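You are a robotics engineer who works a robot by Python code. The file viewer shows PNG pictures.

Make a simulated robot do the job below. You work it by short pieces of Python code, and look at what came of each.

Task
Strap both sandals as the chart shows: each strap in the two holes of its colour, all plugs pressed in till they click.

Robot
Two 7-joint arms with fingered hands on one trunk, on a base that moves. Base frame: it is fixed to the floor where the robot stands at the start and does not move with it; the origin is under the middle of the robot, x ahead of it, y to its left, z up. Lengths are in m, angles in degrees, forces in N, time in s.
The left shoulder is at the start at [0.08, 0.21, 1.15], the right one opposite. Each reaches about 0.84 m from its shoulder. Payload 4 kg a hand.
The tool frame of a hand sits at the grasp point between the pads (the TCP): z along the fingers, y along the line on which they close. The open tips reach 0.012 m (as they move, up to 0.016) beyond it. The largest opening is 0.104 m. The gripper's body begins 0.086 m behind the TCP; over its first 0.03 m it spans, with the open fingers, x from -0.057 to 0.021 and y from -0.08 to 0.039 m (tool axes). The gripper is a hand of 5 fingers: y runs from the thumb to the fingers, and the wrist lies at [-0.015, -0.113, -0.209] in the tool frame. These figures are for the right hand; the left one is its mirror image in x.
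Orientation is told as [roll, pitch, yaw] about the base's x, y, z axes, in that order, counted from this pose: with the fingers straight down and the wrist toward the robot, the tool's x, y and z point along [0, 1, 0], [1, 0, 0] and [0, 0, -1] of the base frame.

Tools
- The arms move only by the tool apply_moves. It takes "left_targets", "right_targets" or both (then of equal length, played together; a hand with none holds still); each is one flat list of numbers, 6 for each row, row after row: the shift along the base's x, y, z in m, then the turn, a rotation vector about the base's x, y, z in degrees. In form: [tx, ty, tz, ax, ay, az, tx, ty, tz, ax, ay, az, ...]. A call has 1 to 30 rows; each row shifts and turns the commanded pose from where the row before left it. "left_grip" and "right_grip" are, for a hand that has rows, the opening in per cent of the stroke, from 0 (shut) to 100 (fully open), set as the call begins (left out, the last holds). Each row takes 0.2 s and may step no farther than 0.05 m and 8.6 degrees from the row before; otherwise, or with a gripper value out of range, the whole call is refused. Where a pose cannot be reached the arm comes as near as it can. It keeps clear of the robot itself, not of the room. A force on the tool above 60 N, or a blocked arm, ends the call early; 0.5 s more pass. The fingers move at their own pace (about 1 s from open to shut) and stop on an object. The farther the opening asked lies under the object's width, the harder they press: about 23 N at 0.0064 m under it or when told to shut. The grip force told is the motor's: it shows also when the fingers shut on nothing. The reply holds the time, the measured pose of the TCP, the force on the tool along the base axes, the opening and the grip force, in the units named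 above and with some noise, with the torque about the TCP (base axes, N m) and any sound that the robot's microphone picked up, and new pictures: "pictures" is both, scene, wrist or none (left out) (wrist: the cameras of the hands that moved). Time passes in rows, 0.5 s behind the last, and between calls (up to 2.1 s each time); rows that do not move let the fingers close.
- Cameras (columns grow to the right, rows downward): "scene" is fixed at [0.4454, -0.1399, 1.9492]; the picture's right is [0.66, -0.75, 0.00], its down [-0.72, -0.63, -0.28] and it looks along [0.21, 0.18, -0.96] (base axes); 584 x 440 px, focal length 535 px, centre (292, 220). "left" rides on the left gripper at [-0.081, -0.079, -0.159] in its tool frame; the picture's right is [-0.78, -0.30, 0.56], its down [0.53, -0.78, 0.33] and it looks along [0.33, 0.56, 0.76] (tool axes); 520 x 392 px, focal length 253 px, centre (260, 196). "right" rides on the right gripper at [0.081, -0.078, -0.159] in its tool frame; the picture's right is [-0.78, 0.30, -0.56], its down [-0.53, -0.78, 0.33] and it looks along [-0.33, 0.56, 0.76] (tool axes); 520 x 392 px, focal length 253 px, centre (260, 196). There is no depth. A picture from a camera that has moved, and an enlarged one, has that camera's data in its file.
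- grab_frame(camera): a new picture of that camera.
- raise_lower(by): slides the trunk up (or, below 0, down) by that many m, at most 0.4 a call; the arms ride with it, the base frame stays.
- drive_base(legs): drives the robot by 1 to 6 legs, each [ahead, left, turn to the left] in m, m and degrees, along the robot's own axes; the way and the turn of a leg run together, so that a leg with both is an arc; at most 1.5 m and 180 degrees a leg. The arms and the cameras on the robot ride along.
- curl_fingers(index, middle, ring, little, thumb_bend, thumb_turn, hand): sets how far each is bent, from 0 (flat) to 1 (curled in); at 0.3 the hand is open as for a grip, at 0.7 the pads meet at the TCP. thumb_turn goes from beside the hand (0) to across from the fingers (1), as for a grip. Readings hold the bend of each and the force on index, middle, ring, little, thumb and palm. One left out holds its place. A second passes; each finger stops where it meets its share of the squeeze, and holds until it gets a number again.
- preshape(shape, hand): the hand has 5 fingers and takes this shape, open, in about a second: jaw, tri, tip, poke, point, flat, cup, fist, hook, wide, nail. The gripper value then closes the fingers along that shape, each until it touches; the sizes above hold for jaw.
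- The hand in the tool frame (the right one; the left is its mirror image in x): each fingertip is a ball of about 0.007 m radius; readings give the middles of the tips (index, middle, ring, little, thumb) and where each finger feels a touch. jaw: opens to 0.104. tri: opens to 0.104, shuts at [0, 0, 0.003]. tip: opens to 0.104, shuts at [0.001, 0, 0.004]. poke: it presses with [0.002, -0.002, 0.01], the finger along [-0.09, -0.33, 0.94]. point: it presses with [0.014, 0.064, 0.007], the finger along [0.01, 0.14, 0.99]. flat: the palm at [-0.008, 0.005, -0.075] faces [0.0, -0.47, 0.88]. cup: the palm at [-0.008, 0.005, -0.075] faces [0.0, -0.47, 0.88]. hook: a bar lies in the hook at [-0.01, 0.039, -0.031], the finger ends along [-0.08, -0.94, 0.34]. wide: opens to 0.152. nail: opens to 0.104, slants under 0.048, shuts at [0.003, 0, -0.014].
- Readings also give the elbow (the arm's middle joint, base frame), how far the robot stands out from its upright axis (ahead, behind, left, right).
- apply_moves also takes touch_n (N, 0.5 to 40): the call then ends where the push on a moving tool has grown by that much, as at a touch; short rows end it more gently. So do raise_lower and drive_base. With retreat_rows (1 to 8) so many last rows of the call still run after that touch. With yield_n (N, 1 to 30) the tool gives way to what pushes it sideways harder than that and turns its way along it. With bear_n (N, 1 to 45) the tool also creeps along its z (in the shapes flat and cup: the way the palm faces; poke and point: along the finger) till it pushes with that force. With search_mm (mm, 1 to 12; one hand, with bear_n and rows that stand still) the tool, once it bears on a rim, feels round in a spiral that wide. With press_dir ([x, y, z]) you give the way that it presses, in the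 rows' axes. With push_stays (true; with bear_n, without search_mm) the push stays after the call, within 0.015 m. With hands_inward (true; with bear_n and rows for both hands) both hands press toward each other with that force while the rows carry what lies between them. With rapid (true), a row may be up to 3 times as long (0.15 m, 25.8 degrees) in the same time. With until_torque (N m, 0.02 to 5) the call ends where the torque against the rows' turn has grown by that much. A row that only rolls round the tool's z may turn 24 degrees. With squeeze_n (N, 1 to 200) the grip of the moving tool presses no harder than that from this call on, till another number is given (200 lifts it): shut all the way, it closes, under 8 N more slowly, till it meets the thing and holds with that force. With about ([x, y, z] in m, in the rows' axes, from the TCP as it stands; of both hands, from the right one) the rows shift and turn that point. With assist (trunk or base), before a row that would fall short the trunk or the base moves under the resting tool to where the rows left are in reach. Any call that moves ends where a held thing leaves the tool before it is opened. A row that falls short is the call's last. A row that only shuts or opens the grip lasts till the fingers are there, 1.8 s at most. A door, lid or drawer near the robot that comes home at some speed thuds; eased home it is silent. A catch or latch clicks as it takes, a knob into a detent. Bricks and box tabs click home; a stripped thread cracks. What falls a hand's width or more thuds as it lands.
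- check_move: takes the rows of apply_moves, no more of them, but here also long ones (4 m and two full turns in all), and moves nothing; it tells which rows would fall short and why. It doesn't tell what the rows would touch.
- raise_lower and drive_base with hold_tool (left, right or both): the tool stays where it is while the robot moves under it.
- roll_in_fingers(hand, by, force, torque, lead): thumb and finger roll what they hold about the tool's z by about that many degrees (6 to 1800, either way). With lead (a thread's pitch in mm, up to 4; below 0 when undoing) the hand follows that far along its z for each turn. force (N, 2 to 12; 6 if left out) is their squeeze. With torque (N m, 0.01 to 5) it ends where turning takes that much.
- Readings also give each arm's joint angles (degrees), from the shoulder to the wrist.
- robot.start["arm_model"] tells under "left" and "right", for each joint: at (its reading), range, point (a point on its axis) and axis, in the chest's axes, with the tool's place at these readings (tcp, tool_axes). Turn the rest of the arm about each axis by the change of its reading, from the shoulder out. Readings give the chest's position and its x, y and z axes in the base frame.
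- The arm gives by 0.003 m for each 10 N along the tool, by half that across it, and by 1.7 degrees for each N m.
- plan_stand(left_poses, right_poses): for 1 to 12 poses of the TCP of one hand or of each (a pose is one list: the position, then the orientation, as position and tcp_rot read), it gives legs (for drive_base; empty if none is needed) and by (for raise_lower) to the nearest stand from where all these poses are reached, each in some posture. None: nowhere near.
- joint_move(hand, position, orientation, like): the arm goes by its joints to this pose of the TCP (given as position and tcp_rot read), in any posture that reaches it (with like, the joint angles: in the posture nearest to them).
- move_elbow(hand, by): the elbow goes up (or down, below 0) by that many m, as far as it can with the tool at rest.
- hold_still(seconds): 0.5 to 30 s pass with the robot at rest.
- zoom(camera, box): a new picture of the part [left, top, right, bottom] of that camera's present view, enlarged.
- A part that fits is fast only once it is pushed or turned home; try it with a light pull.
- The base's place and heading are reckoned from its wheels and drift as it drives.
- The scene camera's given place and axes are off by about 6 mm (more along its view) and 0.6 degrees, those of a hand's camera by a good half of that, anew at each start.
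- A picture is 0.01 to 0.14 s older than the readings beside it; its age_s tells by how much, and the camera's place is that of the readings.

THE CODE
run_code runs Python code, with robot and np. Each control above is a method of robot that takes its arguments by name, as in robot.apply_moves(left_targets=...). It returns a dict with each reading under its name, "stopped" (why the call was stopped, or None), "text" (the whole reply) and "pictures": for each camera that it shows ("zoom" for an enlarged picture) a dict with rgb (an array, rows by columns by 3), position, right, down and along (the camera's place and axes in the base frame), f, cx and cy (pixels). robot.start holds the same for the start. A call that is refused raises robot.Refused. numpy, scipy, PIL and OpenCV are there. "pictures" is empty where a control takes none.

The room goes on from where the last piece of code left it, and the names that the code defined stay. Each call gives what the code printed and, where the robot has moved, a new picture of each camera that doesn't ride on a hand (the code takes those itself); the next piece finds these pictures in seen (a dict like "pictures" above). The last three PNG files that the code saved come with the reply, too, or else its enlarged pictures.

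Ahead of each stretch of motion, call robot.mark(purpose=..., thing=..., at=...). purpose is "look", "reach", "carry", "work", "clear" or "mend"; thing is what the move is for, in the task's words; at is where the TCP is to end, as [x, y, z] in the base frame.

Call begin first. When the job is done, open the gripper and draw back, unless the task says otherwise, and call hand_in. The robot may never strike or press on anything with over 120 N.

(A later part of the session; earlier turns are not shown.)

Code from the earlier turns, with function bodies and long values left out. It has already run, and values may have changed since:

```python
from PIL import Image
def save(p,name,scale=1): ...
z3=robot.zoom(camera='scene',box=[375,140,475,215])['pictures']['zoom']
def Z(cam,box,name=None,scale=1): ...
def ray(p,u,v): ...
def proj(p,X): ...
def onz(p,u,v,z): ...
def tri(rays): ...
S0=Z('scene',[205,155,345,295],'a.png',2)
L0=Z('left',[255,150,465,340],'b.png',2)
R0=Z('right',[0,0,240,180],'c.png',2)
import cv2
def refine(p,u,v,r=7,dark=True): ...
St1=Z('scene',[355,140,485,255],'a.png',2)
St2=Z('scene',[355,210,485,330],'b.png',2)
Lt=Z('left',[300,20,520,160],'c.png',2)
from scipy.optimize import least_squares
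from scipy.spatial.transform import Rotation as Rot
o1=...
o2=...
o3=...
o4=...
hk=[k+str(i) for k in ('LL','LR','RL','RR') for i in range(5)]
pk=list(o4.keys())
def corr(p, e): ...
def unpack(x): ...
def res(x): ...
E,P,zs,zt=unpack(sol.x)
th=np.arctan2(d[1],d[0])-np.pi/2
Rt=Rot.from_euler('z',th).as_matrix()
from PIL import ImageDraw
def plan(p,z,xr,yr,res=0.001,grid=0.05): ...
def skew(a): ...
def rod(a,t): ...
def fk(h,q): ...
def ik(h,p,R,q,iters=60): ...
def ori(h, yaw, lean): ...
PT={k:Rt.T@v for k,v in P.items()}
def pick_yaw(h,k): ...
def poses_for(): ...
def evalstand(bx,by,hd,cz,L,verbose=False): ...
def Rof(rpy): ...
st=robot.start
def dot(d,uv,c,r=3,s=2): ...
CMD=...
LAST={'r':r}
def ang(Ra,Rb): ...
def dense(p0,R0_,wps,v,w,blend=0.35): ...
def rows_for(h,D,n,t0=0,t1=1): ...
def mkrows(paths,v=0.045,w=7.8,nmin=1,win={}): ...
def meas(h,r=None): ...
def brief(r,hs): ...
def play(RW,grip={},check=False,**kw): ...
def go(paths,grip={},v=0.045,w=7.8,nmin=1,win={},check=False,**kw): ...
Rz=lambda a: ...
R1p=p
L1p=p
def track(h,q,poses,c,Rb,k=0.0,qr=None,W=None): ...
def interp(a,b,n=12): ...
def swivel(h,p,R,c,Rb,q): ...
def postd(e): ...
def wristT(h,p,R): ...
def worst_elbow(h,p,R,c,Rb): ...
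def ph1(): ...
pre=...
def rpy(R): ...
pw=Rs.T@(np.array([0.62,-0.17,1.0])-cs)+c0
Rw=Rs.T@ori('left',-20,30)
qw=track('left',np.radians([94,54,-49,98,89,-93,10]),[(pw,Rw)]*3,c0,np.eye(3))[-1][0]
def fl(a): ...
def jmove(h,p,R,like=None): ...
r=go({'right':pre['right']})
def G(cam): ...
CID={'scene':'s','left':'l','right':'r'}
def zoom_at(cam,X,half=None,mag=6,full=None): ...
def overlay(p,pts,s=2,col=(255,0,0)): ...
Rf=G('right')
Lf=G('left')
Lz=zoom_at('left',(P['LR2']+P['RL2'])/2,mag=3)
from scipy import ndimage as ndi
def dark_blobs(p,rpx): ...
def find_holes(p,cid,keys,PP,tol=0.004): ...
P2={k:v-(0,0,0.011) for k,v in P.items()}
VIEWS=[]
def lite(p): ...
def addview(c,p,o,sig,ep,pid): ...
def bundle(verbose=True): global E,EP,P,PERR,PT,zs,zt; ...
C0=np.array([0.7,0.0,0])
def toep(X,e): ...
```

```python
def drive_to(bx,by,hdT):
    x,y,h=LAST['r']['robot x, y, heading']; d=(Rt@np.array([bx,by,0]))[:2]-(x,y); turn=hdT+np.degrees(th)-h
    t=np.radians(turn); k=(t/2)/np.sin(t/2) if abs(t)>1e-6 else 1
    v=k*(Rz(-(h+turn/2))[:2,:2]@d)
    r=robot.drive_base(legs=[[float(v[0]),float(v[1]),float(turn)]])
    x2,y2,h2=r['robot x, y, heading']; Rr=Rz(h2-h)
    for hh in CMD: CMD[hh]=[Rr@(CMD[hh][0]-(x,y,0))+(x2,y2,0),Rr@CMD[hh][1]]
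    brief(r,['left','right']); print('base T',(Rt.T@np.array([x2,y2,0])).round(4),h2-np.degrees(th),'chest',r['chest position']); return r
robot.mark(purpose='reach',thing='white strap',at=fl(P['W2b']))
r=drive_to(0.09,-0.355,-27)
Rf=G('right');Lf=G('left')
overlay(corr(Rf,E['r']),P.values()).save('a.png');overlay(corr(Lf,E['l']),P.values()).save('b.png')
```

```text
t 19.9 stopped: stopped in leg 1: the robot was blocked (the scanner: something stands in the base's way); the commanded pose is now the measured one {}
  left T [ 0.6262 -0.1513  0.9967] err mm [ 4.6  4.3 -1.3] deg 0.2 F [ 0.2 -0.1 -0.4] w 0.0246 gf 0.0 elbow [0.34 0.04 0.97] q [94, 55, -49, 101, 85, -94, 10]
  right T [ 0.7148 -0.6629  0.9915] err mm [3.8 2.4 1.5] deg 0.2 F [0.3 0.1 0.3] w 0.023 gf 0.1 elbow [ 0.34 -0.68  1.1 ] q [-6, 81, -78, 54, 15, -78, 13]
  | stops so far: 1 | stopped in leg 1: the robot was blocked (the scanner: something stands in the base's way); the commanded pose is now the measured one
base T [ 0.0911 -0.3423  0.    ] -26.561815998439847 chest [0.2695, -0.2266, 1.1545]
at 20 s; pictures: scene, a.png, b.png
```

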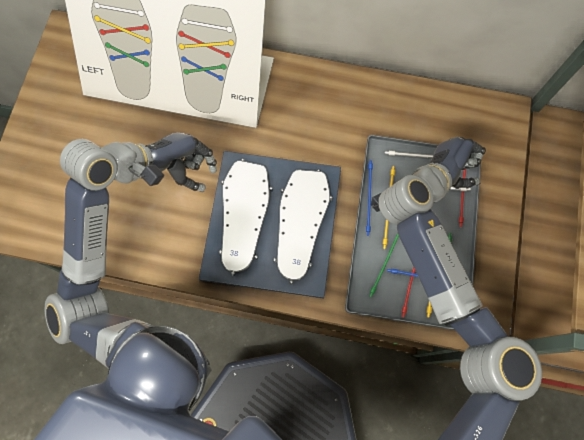

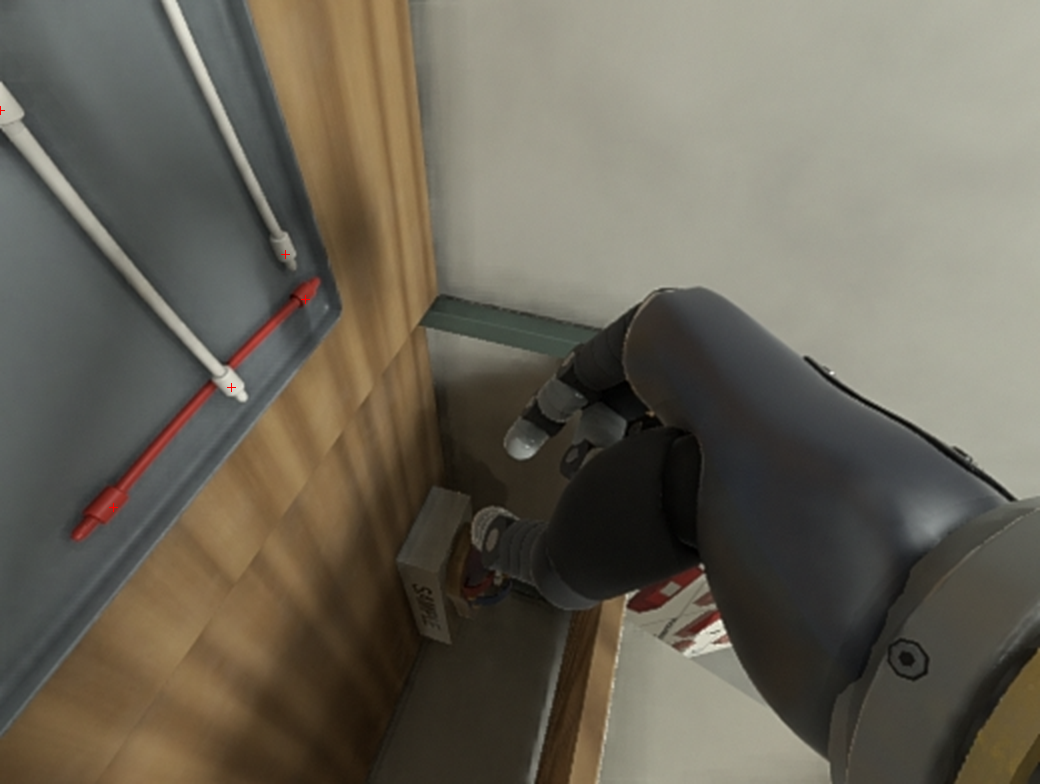

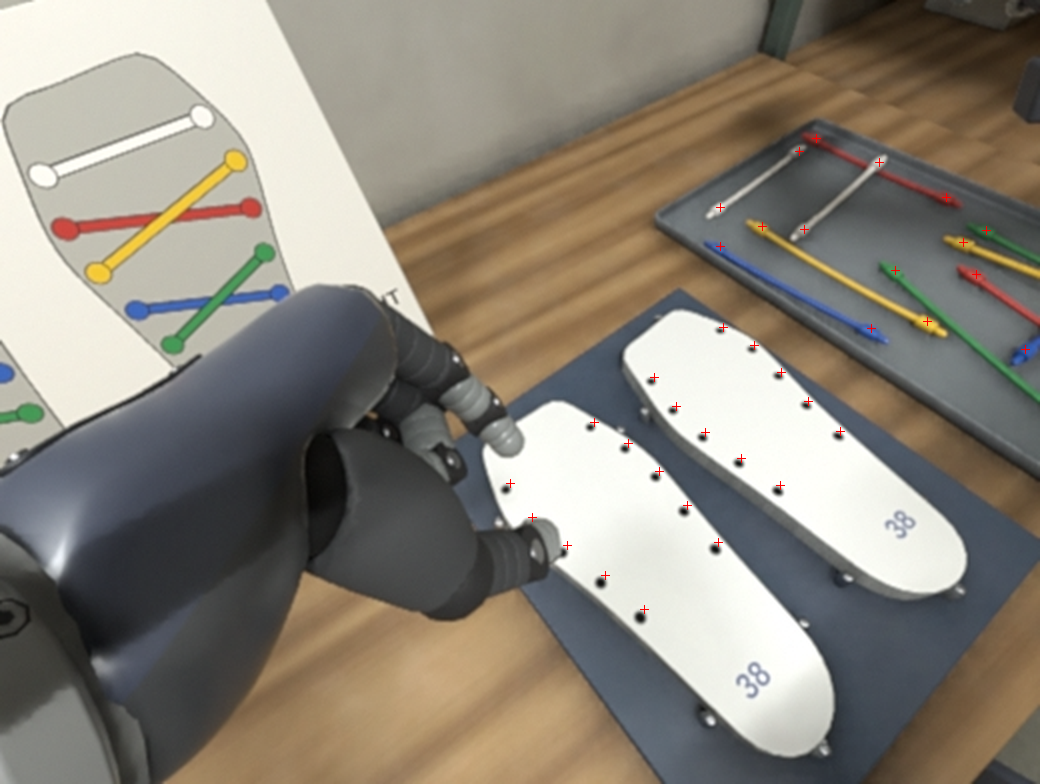

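```python
PAIRS={'left':[],'right':[]}
def logpair(h,r=None):
    p=G(h); pp,R=meas(h,r); M=np.array([p['right'],p['down'],p['along']]).T
    PAIRS[h].append((pp,R,np.array(p['position']),M)); return p
def addpair(h,pos,rot,p): PAIRS[h].append((np.array(pos),Rof(rot),np.array(p['position']),np.array([p['right'],p['down'],p['along']]).T))
addpair('left',st['left_position'],st['left_tcp_rot'],L0);addpair('right',st['right_position'],st['right_tcp_rot'],R0)
addpair('left',[0.5176,0.2399,1.0409],[-36.1,0.1,2.7],L1p);addpair('right',[0.631,-0.3087,1.0014],[-54.1,0.1,7.5],R1p)
logpair('left');logpair('right')
def mount(h):
    nom=np.array([0.081,-0.078,-0.159]) if h=='right' else np.array([-0.081,-0.079,-0.159])
    M=Rot.from_matrix([R.T@M for _,R,_,M in PAIRS[h]]).mean().as_matrix()
    t=np.array([(Mc@M.T).T@(c-p) for p,_,c,Mc in PAIRS[h]])
    return (t.sum(0)+nom*8)/(len(t)+8),M,t
for h in PAIRS: print(h,mount(h)[0].round(4),mount(h)[2].round(4).tolist())
def toolpose(h,p=None):
    p=p or G(h); t,M,_=mount(h); Mc=Rot.from_matrix(np.array([p['right'],p['down'],p['along']]).T).as_matrix(); R=Mc@M.T
    return np.array(p['position'])-R@t,R
for h in CMD: CMD[h]=list(toolpose(h)); print(h,Rt.T@CMD[h][0])
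Lz=zoom_at('left',(P['LR2']+P['RL2'])/2,mag=2.2)
o=find_holes(Lz,'l',hk,P,0.007);print(len(o));addview('l',Lz,o,0.25,1,'l3')
Ra=Z('right',[20,110,200,280],'a.png',2)
Lt2=Z('left',[340,50,520,190],'b.png',2)
```

```text
left [-0.0808 -0.0791 -0.1591] [[-0.0797, -0.0806, -0.1584], [-0.0801, -0.0782, -0.1595], [-0.0812, -0.0793, -0.1601]]
right [ 0.0808 -0.078  -0.1592] [[0.0809, -0.0769, -0.1608], [0.0794, -0.0798, -0.1592], [0.0802, -0.0774, -0.159]]
left [ 0.62614151 -0.151065    0.99772034]
right [ 0.71551247 -0.66332236  0.99183017]
18
at 20 s; pictures: a.png, b.png
```

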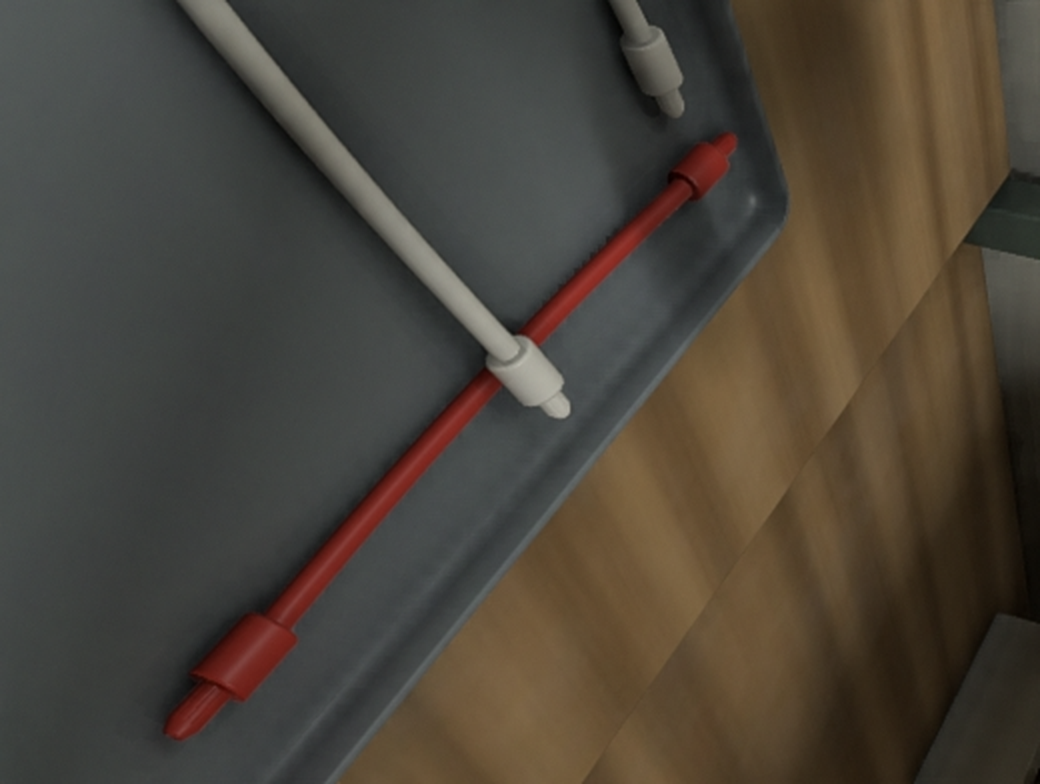

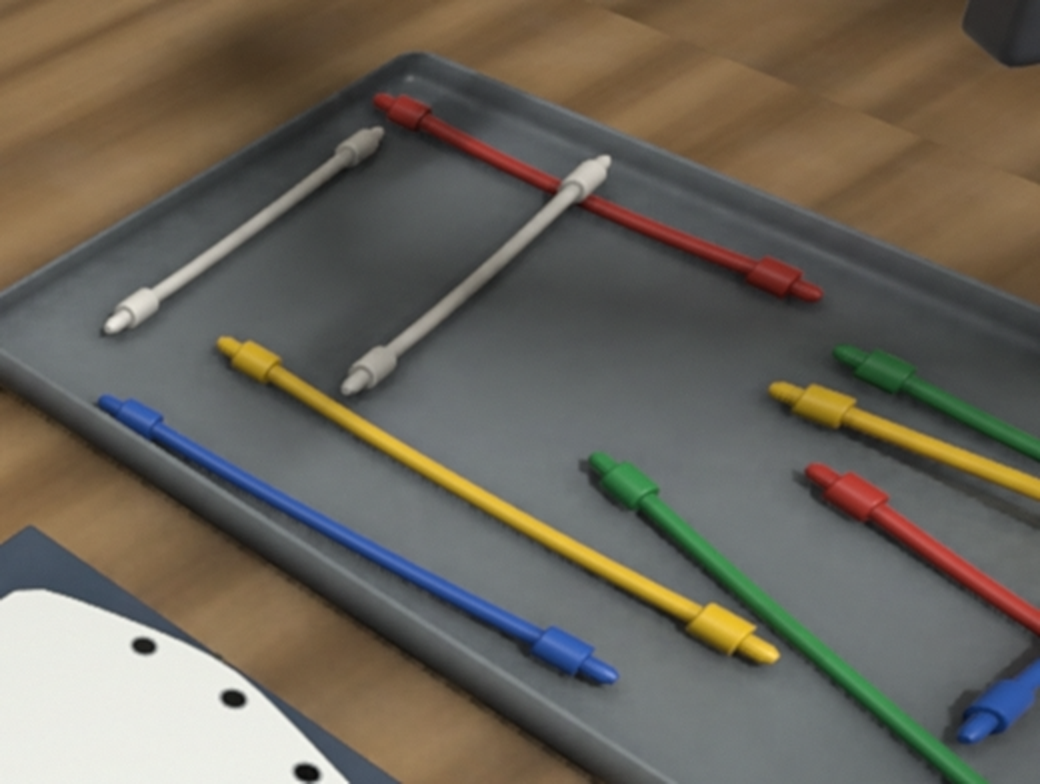

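```python
h2=lambda d:{k:(u/2+.25,v/2+.25) for k,(u,v) in d.items()}
addview('r',Ra,h2(dict(W1b=(652,62),R1a=(699,170),W2b=(526,371),R1b=(244,657))),0.6,1,'r3')
addview('l',Lt2,h2(dict(W1a=(139,305),W1b=(357,148),W2a=(374,367),W2b=(586,177),R1a=(409,112),R1b=(774,276),B1a=(140,418),B1b=(562,650),Y1a=(256,360),Y1b=(721,629),G1a=(629,485),R2a=(857,496),Y2a=(823,406),G2a=(886,370))),0.6,1,'l3')
bundle()
def now(X): return toep(X,EP[-1]) if len(EP)>1 else np.array(X)
def PN(): return {k:now(v) for k,v in P.items()}
def scene_cam(p):
    q=corr(p,E['s']); Rr=Rot.from_euler('z',EP[-1][2]).as_matrix()
    q['position']=now(q['position'])
    for k in ('right','down','along'): q[k]=Rr@q[k]
    return q
def cal(p,cam): return scene_cam(p) if cam=='scene' else corr(p,E[CID[cam]])
def look(cam,X,mag=6):
    full=G(cam); uv=proj(cal(full,cam),X); Hh,Ww=full['rgb'].shape[:2]; w=Ww/mag/2;h=Hh/mag/2
    u=np.clip(uv[0],w,Ww-w);v=np.clip(uv[1],h,Hh-h)
    raw=Z(cam,[float(u-w),float(v-h),float(u+w),float(v+h)]); q=cal(raw,cam); q['raw']=raw; return q
def circ(d,q,X,rad,s,col):
    u,v=proj(q,X)*s; z=(X-q['position'])@q['along']; r_=rad*q['f']/z*s; d.ellipse([u-r_,v-r_,u+r_,v+r_],outline=col)
for h,n in (('right','a.png'),('left','b.png')):
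    p_,R_=toolpose(h); q=look(h,p_,4); im=overlay(q,[p_]); d=ImageDraw.Draw(im)
    for i in (0,4): circ(d,q,p_+R_@np.array(r[h+'_fingertips'][i]),0.007,2,(0,255,0))
    im.save(n)
# plug size from the first 6x scene zoom
z3c=corr(z3,E['s'])
f=lambda u,v:onz(z3c,u/2,v/2,zt)
print('pin len',np.linalg.norm(f(116,150)-f(164,152)),'collar len',np.linalg.norm(f(164,152)-f(233,157)),'collar dia',np.linalg.norm(f(198,127)-f(198,181)),'pin dia',np.linalg.norm(f(150,137)-f(150,166)),'cord',np.linalg.norm(f(500,166)-f(500,195)))
print(Rt.T@PN()['W2b'],Rt.T@PN()['W2a'],Rt.T@PN()['R1a'],Rt.T@PN()['R1b'])
```

```text
rms 0.59 zs 0.8532 zt 0.8302 sd mm [0.8 0.8 1.4 0.8]
s [  2.7   1.2 -16.5] [ 0.22  0.07 -0.5 ] sd [2.5 2.6 1.7]
l [ 2.  -0.   5.2] [ 0.11 -0.03 -0.05] sd [1.1 1.  1.3]
r [1.2 0.6 1.6] [-0.33 -0.09  0.19] sd [0.9 1.  1.2]
pose errs {'l2': ([0.1, -0.1, -0.0], [0.05, 0.03, -0.02]), 'l3': ([0.1, 0.1, 0.2], [-0.03, -0.0, 0.01]), 'r0': ([-0.1, 0.3, -0.1], [-0.06, -0.04, -0.0]), 'r1': ([0.1, -0.2, 0.0], [0.01, 0.03, 0.03]), 'r2': ([0.2, -0.0, 0.2], [0.01, 0.03, -0.02]), 'r3': ([-0.2, -0.1, -0.0], [0.01, -0.03, 0.01])}
epochs [array([-4.18,  3.51,  0.11])]
pin len 0.009434557684145884 collar len 0.013562744644258135 collar dia 0.011502232767481706 pin dia 0.006177732190315696 cord 0.006167444842723323
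[ 0.74193767 -0.68892569  0.8352862 ] [ 0.73124655 -0.55390191  0.83011051] [ 0.81600132 -0.69196895  0.83020088] [ 0.66973189 -0.68916074  0.83017957]
at 20 s; pictures: a.png, b.png
```

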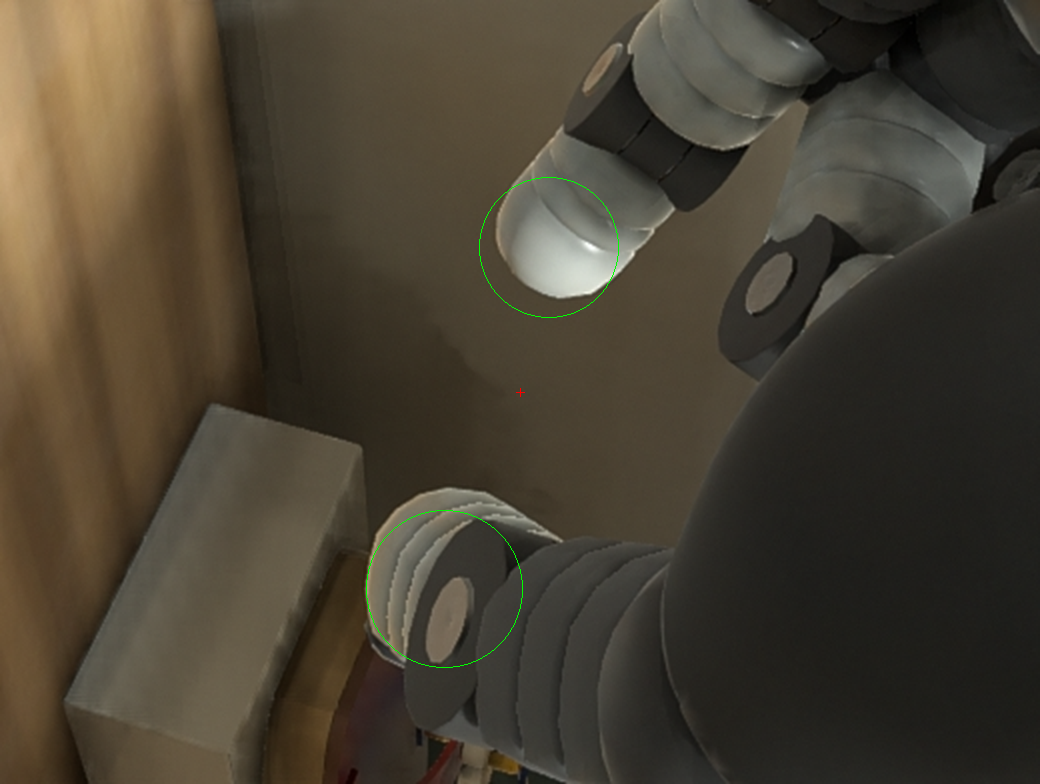

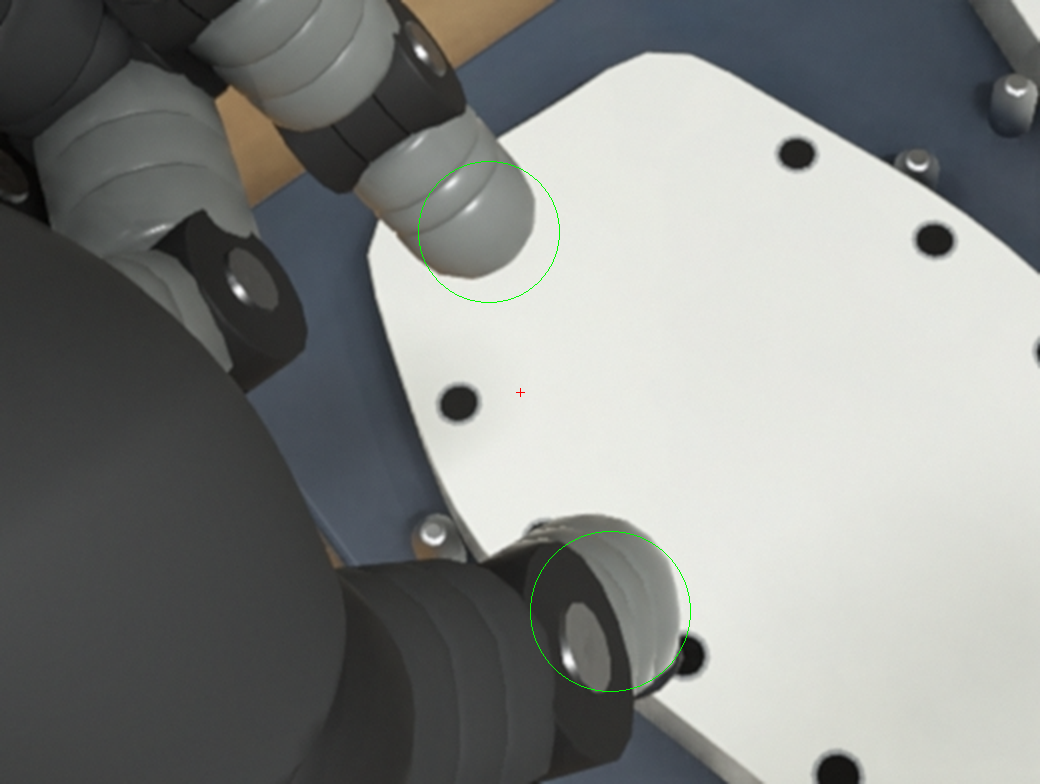

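```python
PINCH=np.array([0,0,0.0035])
def oriB(h,yaw,lean): return Rt@ori(h,yaw,lean)
def pose_at(X,R): return (np.array(X)-R@PINCH,R)
def chest():
    r=LAST['r']; return np.array(r['chest position']),Rz(r['robot x, y, heading'][2])
def predict(h,wps,n=10):
    c,Rb=chest(); q=np.radians(LAST['r'][h+'_joint angles']); a=tuple(CMD[h])
    for b in wps:
        o=track(h,q,interp(a,b,n),c,Rb); a=b; q=o[-1][0]
        el=np.array([Rt.T@x[2] for x in o]); ed=np.where(el[:,0]>0.41,el[:,2]-0.823,np.hypot(0.41-el[:,0],np.maximum(el[:,2]-0.823,0)))
        print('  pred',h,np.degrees(q).round(0).astype(int).tolist(),'err %.4f'%max(x[1] for x in o),'elbow',el[-1].round(2),'table %.2f post %.2f'%(ed.min(),min(postd(e) for e in el)))
def pick_pose(h,k,lean=-54,back=0.0015,up=0.0013):
    N=PN(); o=k[:2]+('b' if k[2]=='a' else 'a'); a=N[k]-N[o]; a[2]=0; a/=np.linalg.norm(a)
    yaw=np.degrees(np.arctan2(a[1],a[0]))+(90 if h=='right' else -90)
    return pose_at(N[k]-back*a+(0,0,up),ori(h,yaw,lean)),a
(pp,Rp),a_=pick_pose('right','W2b',-55,0.002,0.0019)
up=lambda pose,dz:(pose[0]+(0,0,dz),pose[1])
predict('right',[up((pp,Rp),0.022)])
robot.mark(purpose='reach',thing='white strap',at=fl(pp))
r=go({'right':[up((pp,Rp),0.022)]},grip={'right':21})
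logpair('right')
def show(cam,X,mag=6,pts=(),hands=(),s=2):
    q=look(cam,X,mag); im=overlay(q,pts,s); d=ImageDraw.Draw(im)
    for h in hands:
        p_,R_=toolpose(h)
        for i in (0,4): circ(d,q,p_+R_@np.array(LAST['r'][h+'_fingertips'][i]),0.007,s,(0,255,0))
    return q,im
N=PN();X=N['W2b']
for cam,n,m in (('right','a.png',3),('left','b.png',6),('scene','c.png',6)):
    q,im=show(cam,X+(0,0,0.01),m,[X],['right']); im.save(n)
print(Rt.T@(toolpose('right')[0]-CMD['right'][0])*1000)
```

```text
pred right [-13, 71, -83, 32, 8, -59, 22] err 0.0000 elbow [ 0.34 -0.64  1.05] table 0.24 post 0.14
t 21.1 stopped: None {}
  right T [ 0.7414 -0.6832  0.8602] err mm [-0.1  0.9 -1. ] deg 0.4 F [ 0.1 -0.6 -0.3] w 0.0228 gf 0.0 elbow [ 0.34 -0.65  1.05] q [-14, 70, -80, 32, 6, -60, 21]
  | right joints allow a turn about the tool's z of: [30.0, -40.0] | stops so far: 1
[ 0.8249295   1.55309074 -0.17359473]
at 21 s; pictures: scene, a.png, b.png, c.png
```

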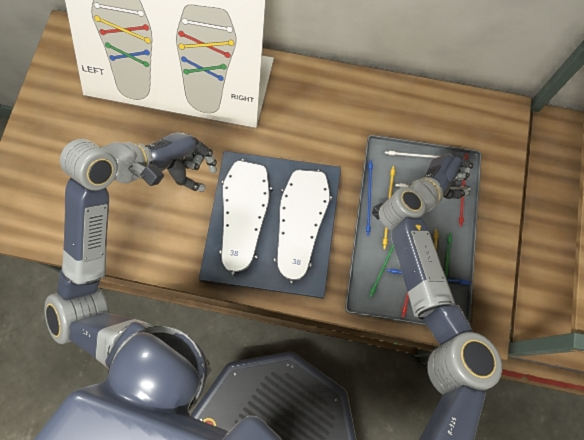

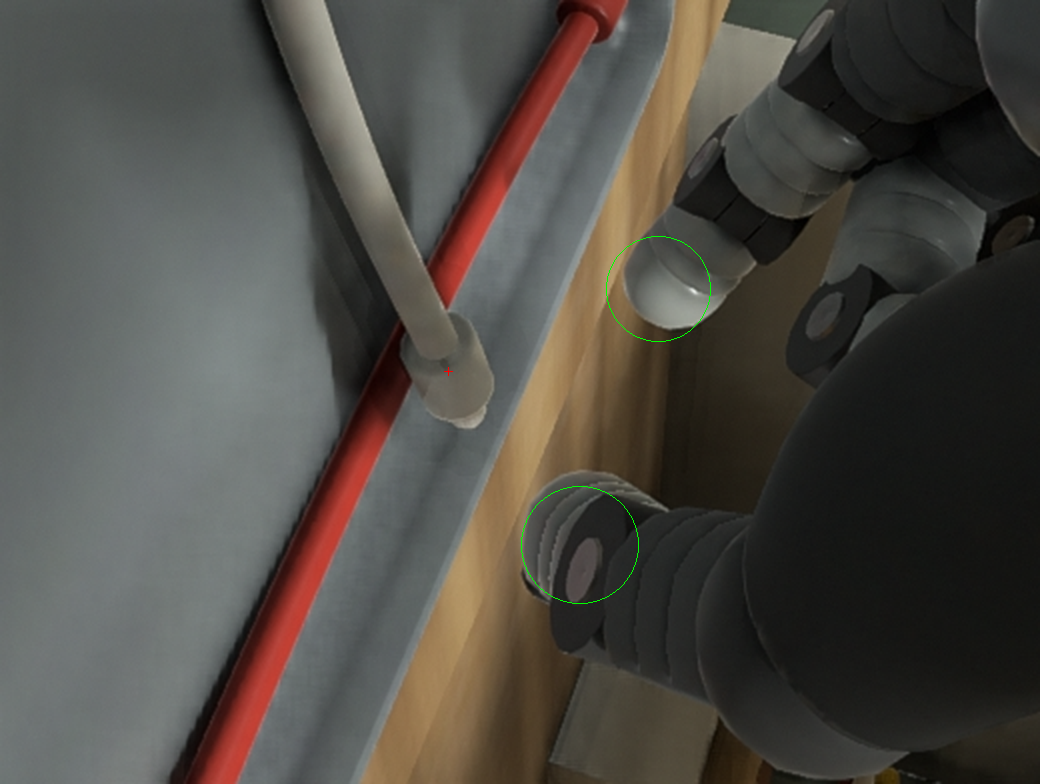

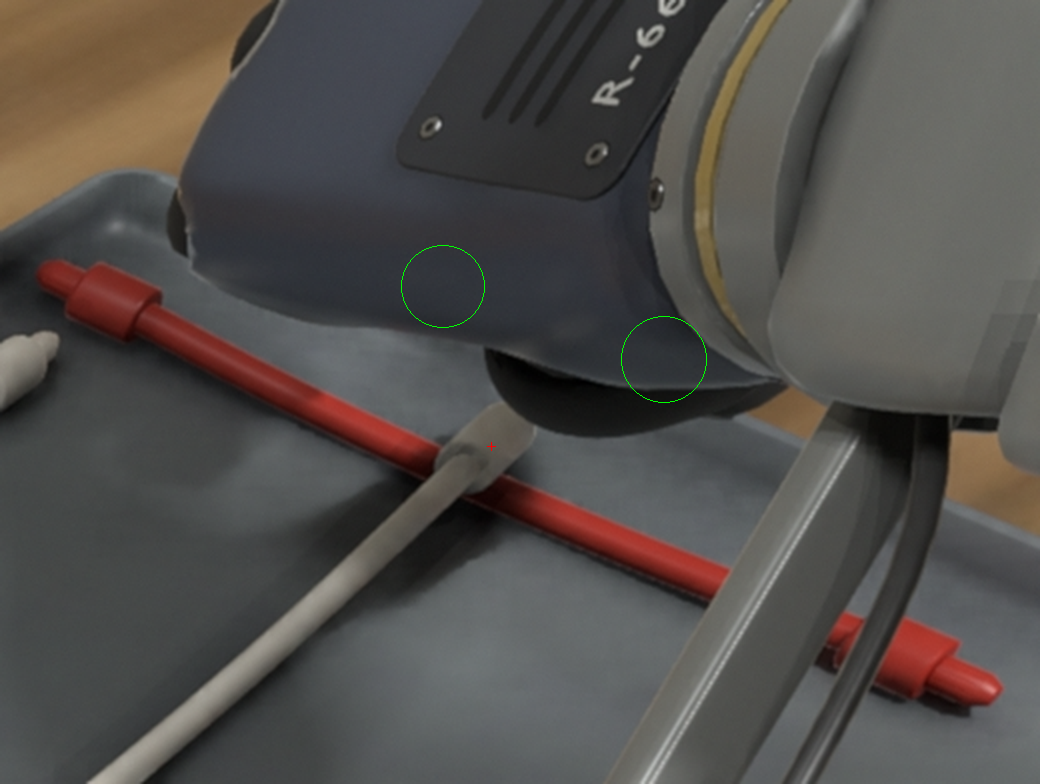

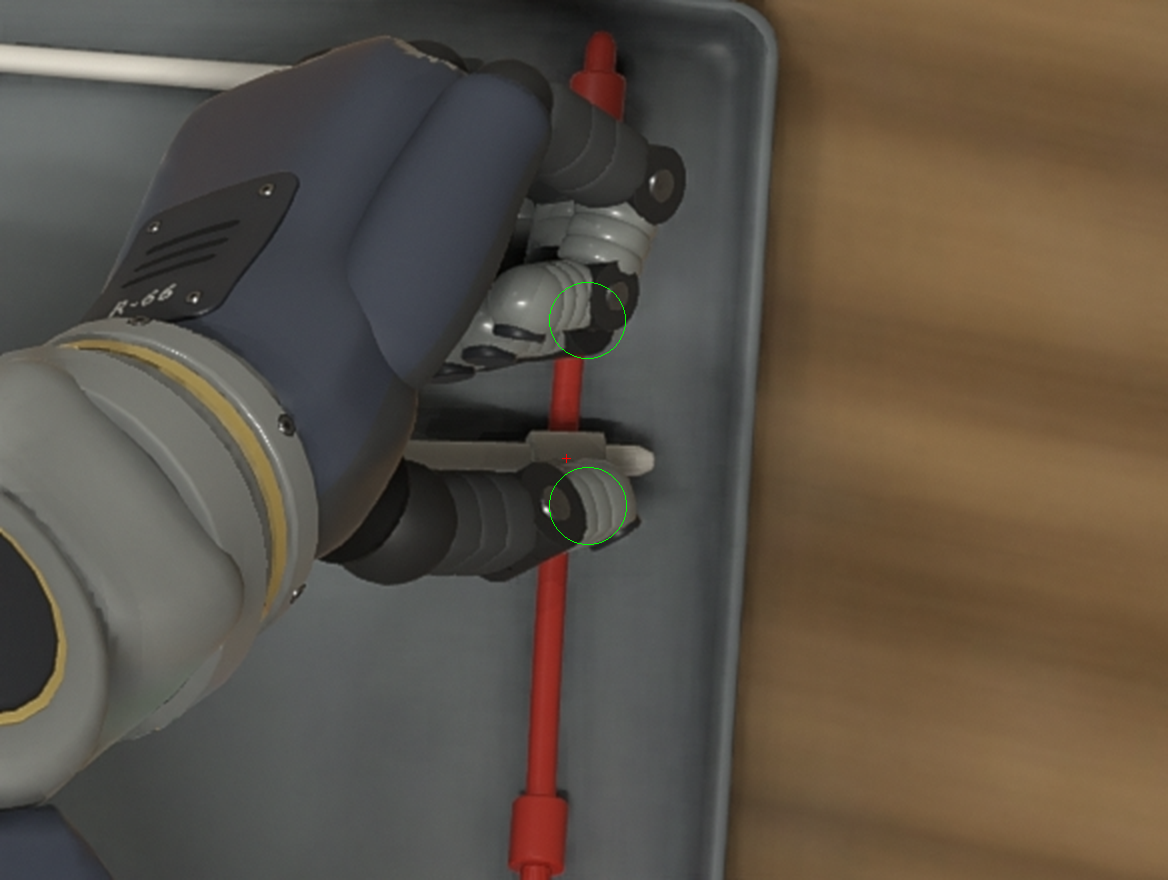

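```python
PINCH=np.array([0,-0.0006,0.0035])
def sync(h): CMD[h]=list(toolpose(h))
def still(h,n=1,grip=None,**kw):
    return play({h:np.zeros((n,6))},{} if grip is None else {h:grip},**kw)
(pp,Rp),a_=pick_pose('right','W2b',-55,0.002,0.0015)
sync('right')
r=go({'right':[(pp,Rp)]},v=0.008,touch_n=2.5)
print('off',Rt.T@(toolpose('right')[0]-pp)*1000, r['right_finger forces'])
N=PN();X=N['W2b']
q,im=show('right',X,6,[X],['right']); im.save('a.png')
q,im=show('scene',X,6,[X],['right']); im.save('b.png')
```

```text
t 22.5 stopped: None {}
  right T [ 0.7406 -0.6847  0.8373] err mm [-1.6 -0.7 -1.5] deg 0.2 F [-0.7  0.4  0.5] w 0.0228 gf 0.0 elbow [ 0.34 -0.64  1.05] q [-15, 69, -83, 29, 7, -57, 24]
  | right joints allow a turn about the tool's z of: [30.0, -40.0] | stops so far: 1
off [-0.52044758 -0.72848283 -0.21130678] [0.0, 0.0, 0.0, 0.0, 0.0, 0.0]
at 22 s; pictures: scene, a.png, b.png
```

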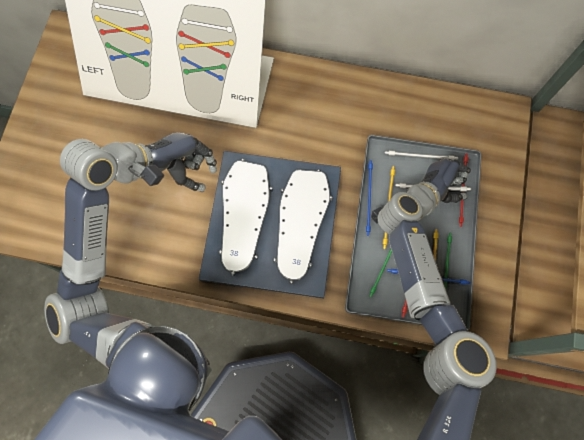

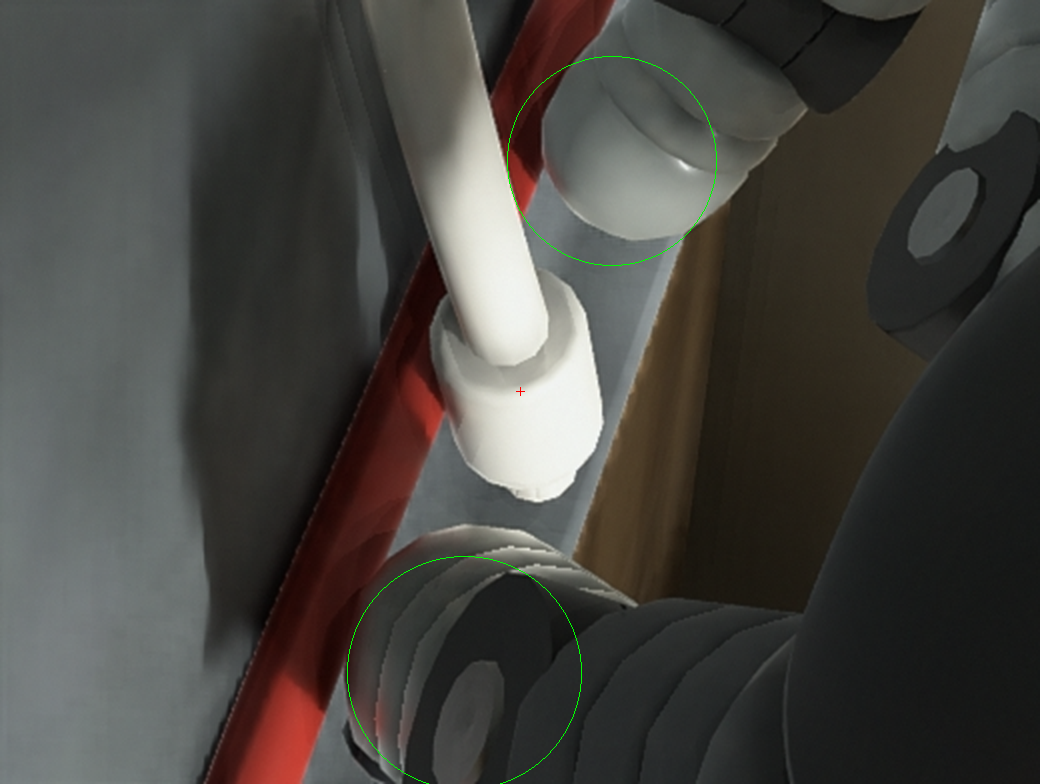

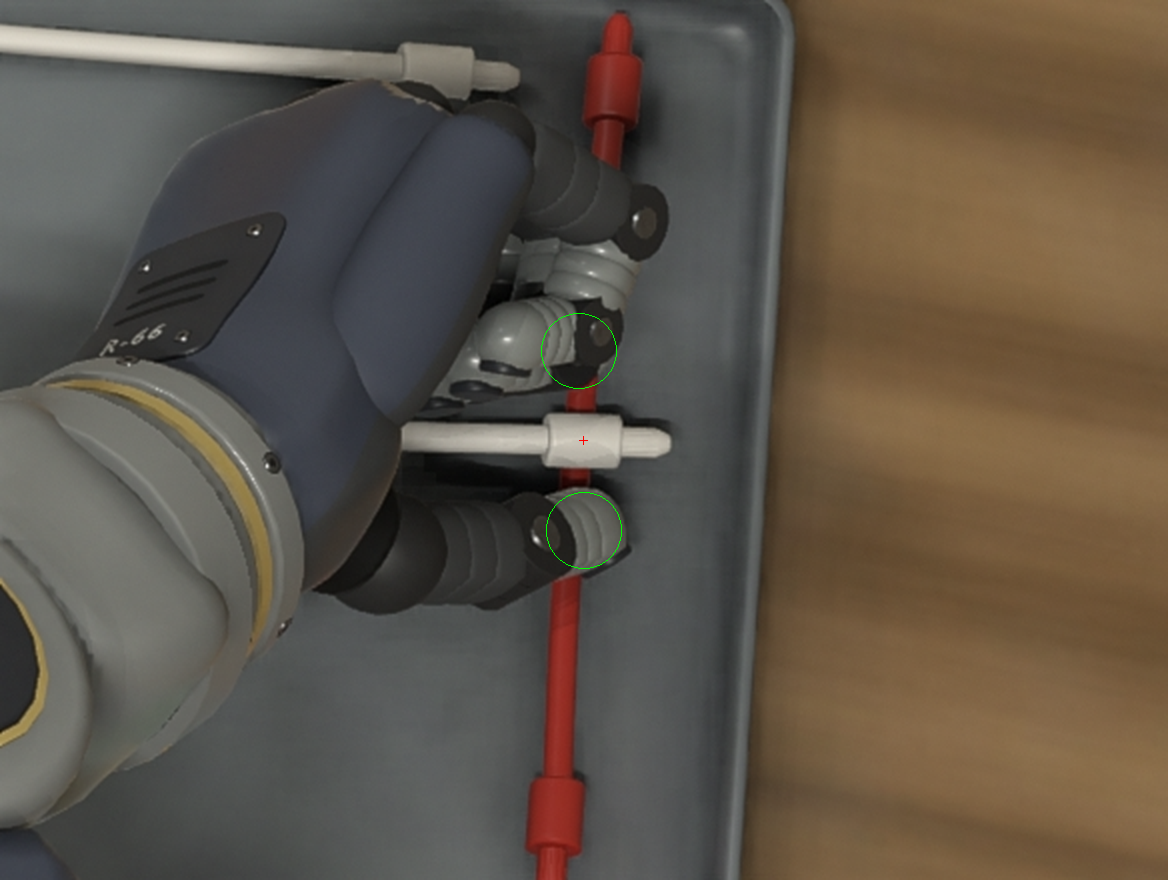

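```python
r=play({'right':np.array([[0,0,-0.0016,0,0,0.]])},touch_n=2.0)
print(r['right_finger forces'],'off',Rt.T@(toolpose('right')[0]-pp)*1000)
r=still('right',1,grip=0)
print(r['right_finger forces'],r['right_fingertips'],[ (k,v) for k,v in r.items() if 'touch' in k])
q,im=show('right',X,6,[X],['right']); im.save('a.png')
q,im=show('scene',X,6,[X],['right']); im.save('b.png')
```

```text
t 23.1 stopped: None {}
  right T [ 0.7402 -0.6841  0.8364] err mm [-1.9 -0.1 -0.8] deg 0.2 F [-0.8 -0.4  1.4] w 0.0226 gf 0.0 elbow [ 0.34 -0.64  1.04] q [-15, 69, -83, 28, 7, -57, 24]
  | right joints allow a turn about the tool's z of: [30.0, -40.0] | stops so far: 1
[0.0, 0.1, 0.0, 0.0, 0.0, 0.0] off [-1.62703341 -1.52289785 -1.7931275 ]
t 23.9 stopped: None {}
  right T [ 0.7413 -0.6845  0.8379] err mm [-0.8 -0.4  0.7] deg 0.3 F [ 1.  -0.5  3.2] w 0.007 gf 0.0 elbow [ 0.34 -0.64  1.04] q [-15, 69, -83, 28, 7, -57, 24]
  | right joints allow a turn about the tool's z of: [30.0, -40.0] | stops so far: 1
[0.0, 0.0, 0.1, 0.0, 0.0, 0.0] [[0.0009, 0.0148, 0.0051], [-0.0086, -0.0045, -0.0466], [-0.025, -0.0063, -0.0548], [-0.0363, -0.0087, -0.0623], [-0.0014, -0.0142, 0.0041]] []
at 25 s; pictures: scene, a.png, b.png
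```

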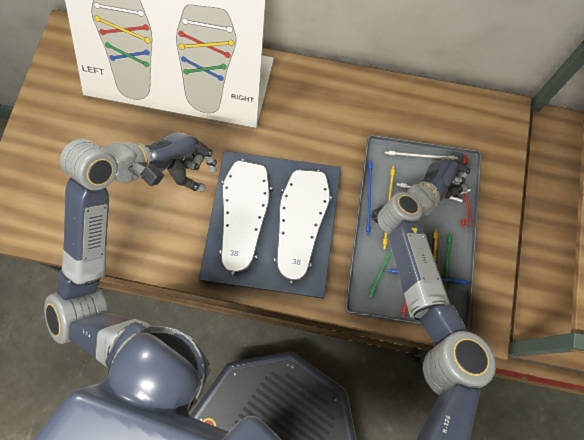

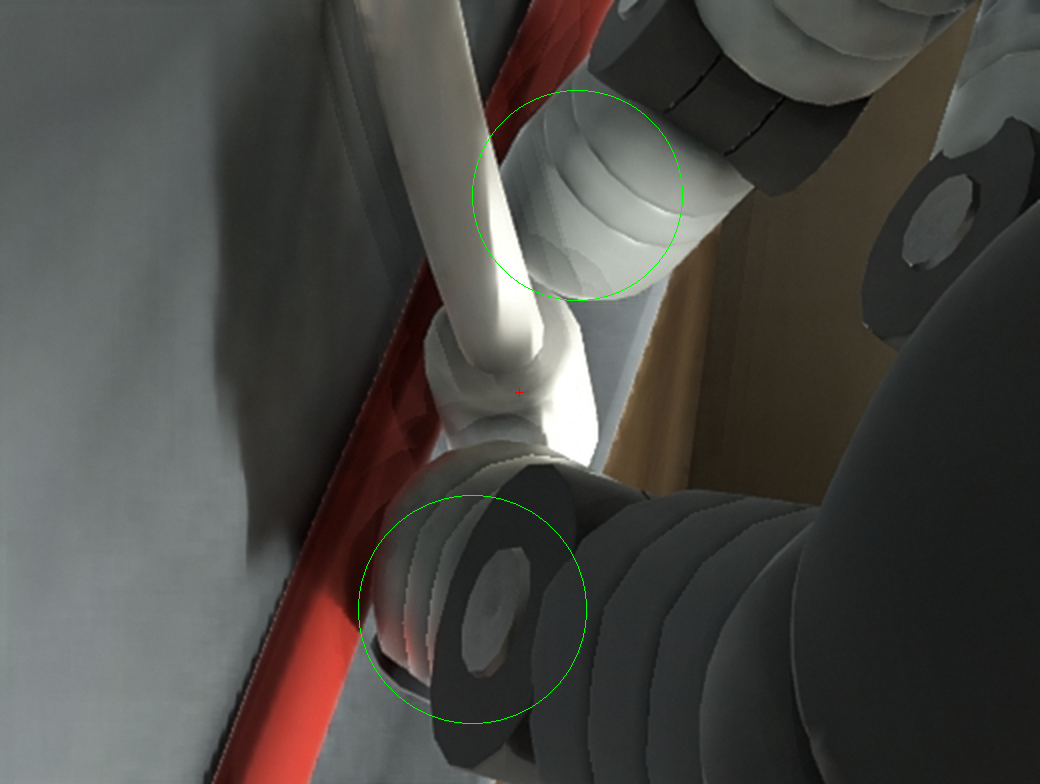

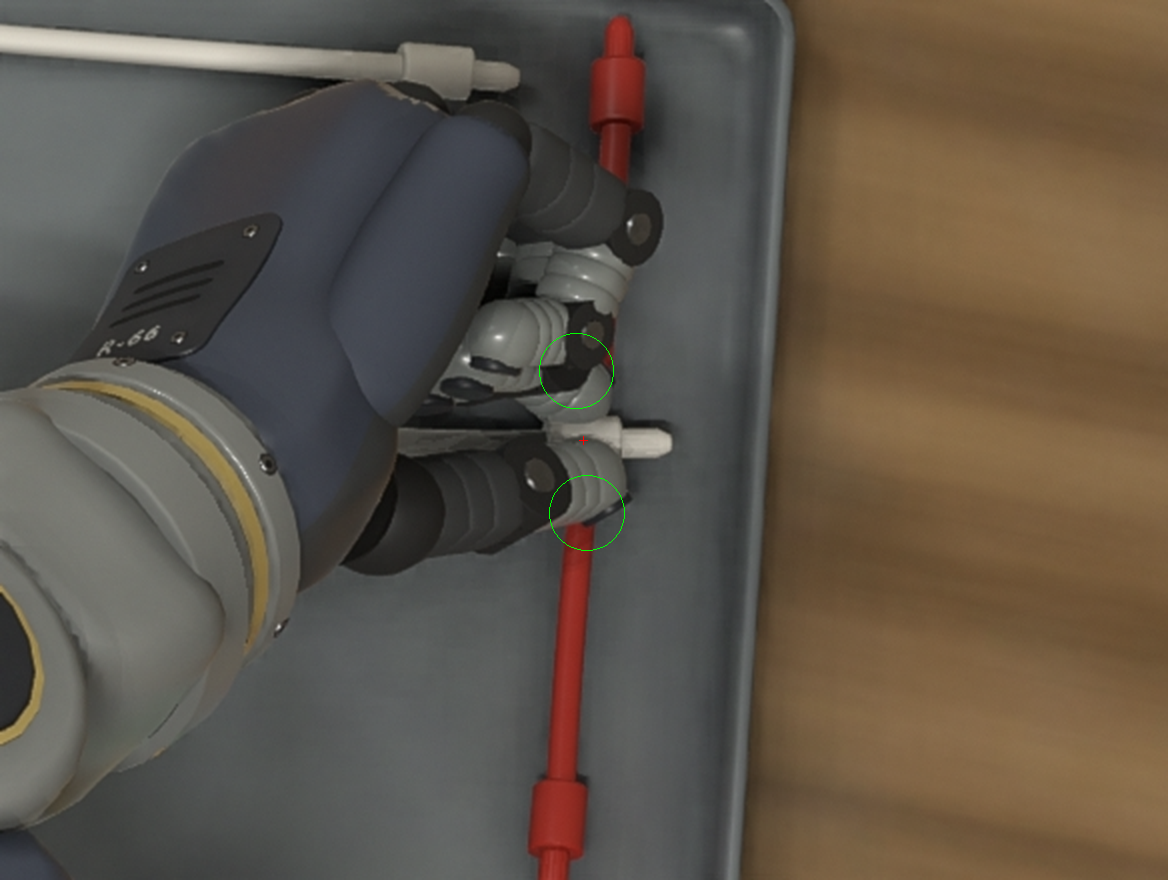

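```python
robot.mark(purpose='carry',thing='white strap',at=fl(PN()['RR0']+(0,0,0.01)))
r=go({'right':[up(CMD['right'],0.06)]},v=0.015)
print(r['text'])
X=toolpose('right')[0]
q,im=show('right',X,3,[X],['right']); im.save('a.png')
q,im=show('scene',X,6,[X],['right']); im.save('b.png')
q,im=show('left',X+Rt@np.array([0,0.05,-0.03]),3,[X],['right']); im.save('c.png')
```

```text
t 26.5 stopped: None {}
  right T [ 0.742  -0.6847  0.8975] err mm [-0.2 -0.7  0.3] deg 0.3 F [0.2 0.3 0.3] w 0.0 gf 22.8 elbow [ 0.34 -0.66  1.07] q [-11, 73, -80, 37, 9, -64, 18]
  | right joints allow a turn about the tool's z of: [40.0, -50.0] | stops so far: 1
t: 26.5
left_position: [0.6051, 0.2212, 0.9967]
left_tcp_rot: [-30.2, 0.0, 13.9]
left_contact_force: [1.0, -0.2, 0.0]
left_ft_torque: [0.0, 0.0, 0.03]
left_gripper_width: 0.0246
left_gripper_force: 0.0
left_shape: tip
left_bend: [0.59, 0.93, 0.95, 0.96, 0.61, 1.0]
left_finger forces: [0.0, 0.1, 0.1, 0.0, 0.0, 0.1]
left_fingertips: [[0.0, 0.0191, 0.0045], [0.008, -0.0036, -0.0466], [0.0261, -0.0071, -0.0551], [0.0364, -0.0081, -0.0618], [0.0001, -0.0211, 0.0031]]
left_joint angles: [94.1, 55.0, -48.6, 101.3, 85.4, -93.7, 9.8]
left_elbow: [0.2571, 0.2195, 0.9708]
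right_position: [0.9971, -0.1586, 0.8975]
right_tcp_rot: [-55.3, -0.1, 38.2]
right_contact_force: [0.0, 0.4, 0.3]
right_ft_torque: [-0.02, 0.0, 0.01]
right_gripper_width: 0.0
right_gripper_force: 22.8
right_shape: tip
right_bend: [0.73, 0.95, 0.96, 0.98, 0.71, 1.0]
right_finger forces: [0.1, 0.0, 0.1, 0.0, 0.0, 0.1]
right_fingertips: [[0.0022, -0.0059, 0.0013], [-0.009, -0.0033, -0.0496], [-0.0252, -0.007, -0.0569], [-0.0362, -0.0084, -0.0637], [-0.0079, 0.0026, -0.0002]]
right_joint angles: [-11.3, 73.3, -80.5, 37.1, 8.8, -63.8, 18.0]
right_elbow: [0.6477, -0.3559, 1.0655]
right joints allow a turn about the tool's z of: [40.0, -50.0]
trunk travel left (down, up): [-0.529, 0.311]
robot x, y, heading: [0.2655, -0.2344, 7.1]
stands out: [0.764, 0.27, 0.562, 0.284]
chest position: [0.2691, -0.2284, 1.1532]
chest axes: [[0.9926, 0.1216, -0.0025], [-0.1216, 0.9926, -0.0016], [0.0023, 0.0019, 1.0]]
stops so far: 1
at 28 s; pictures: scene, a.png, b.png, c.png
```

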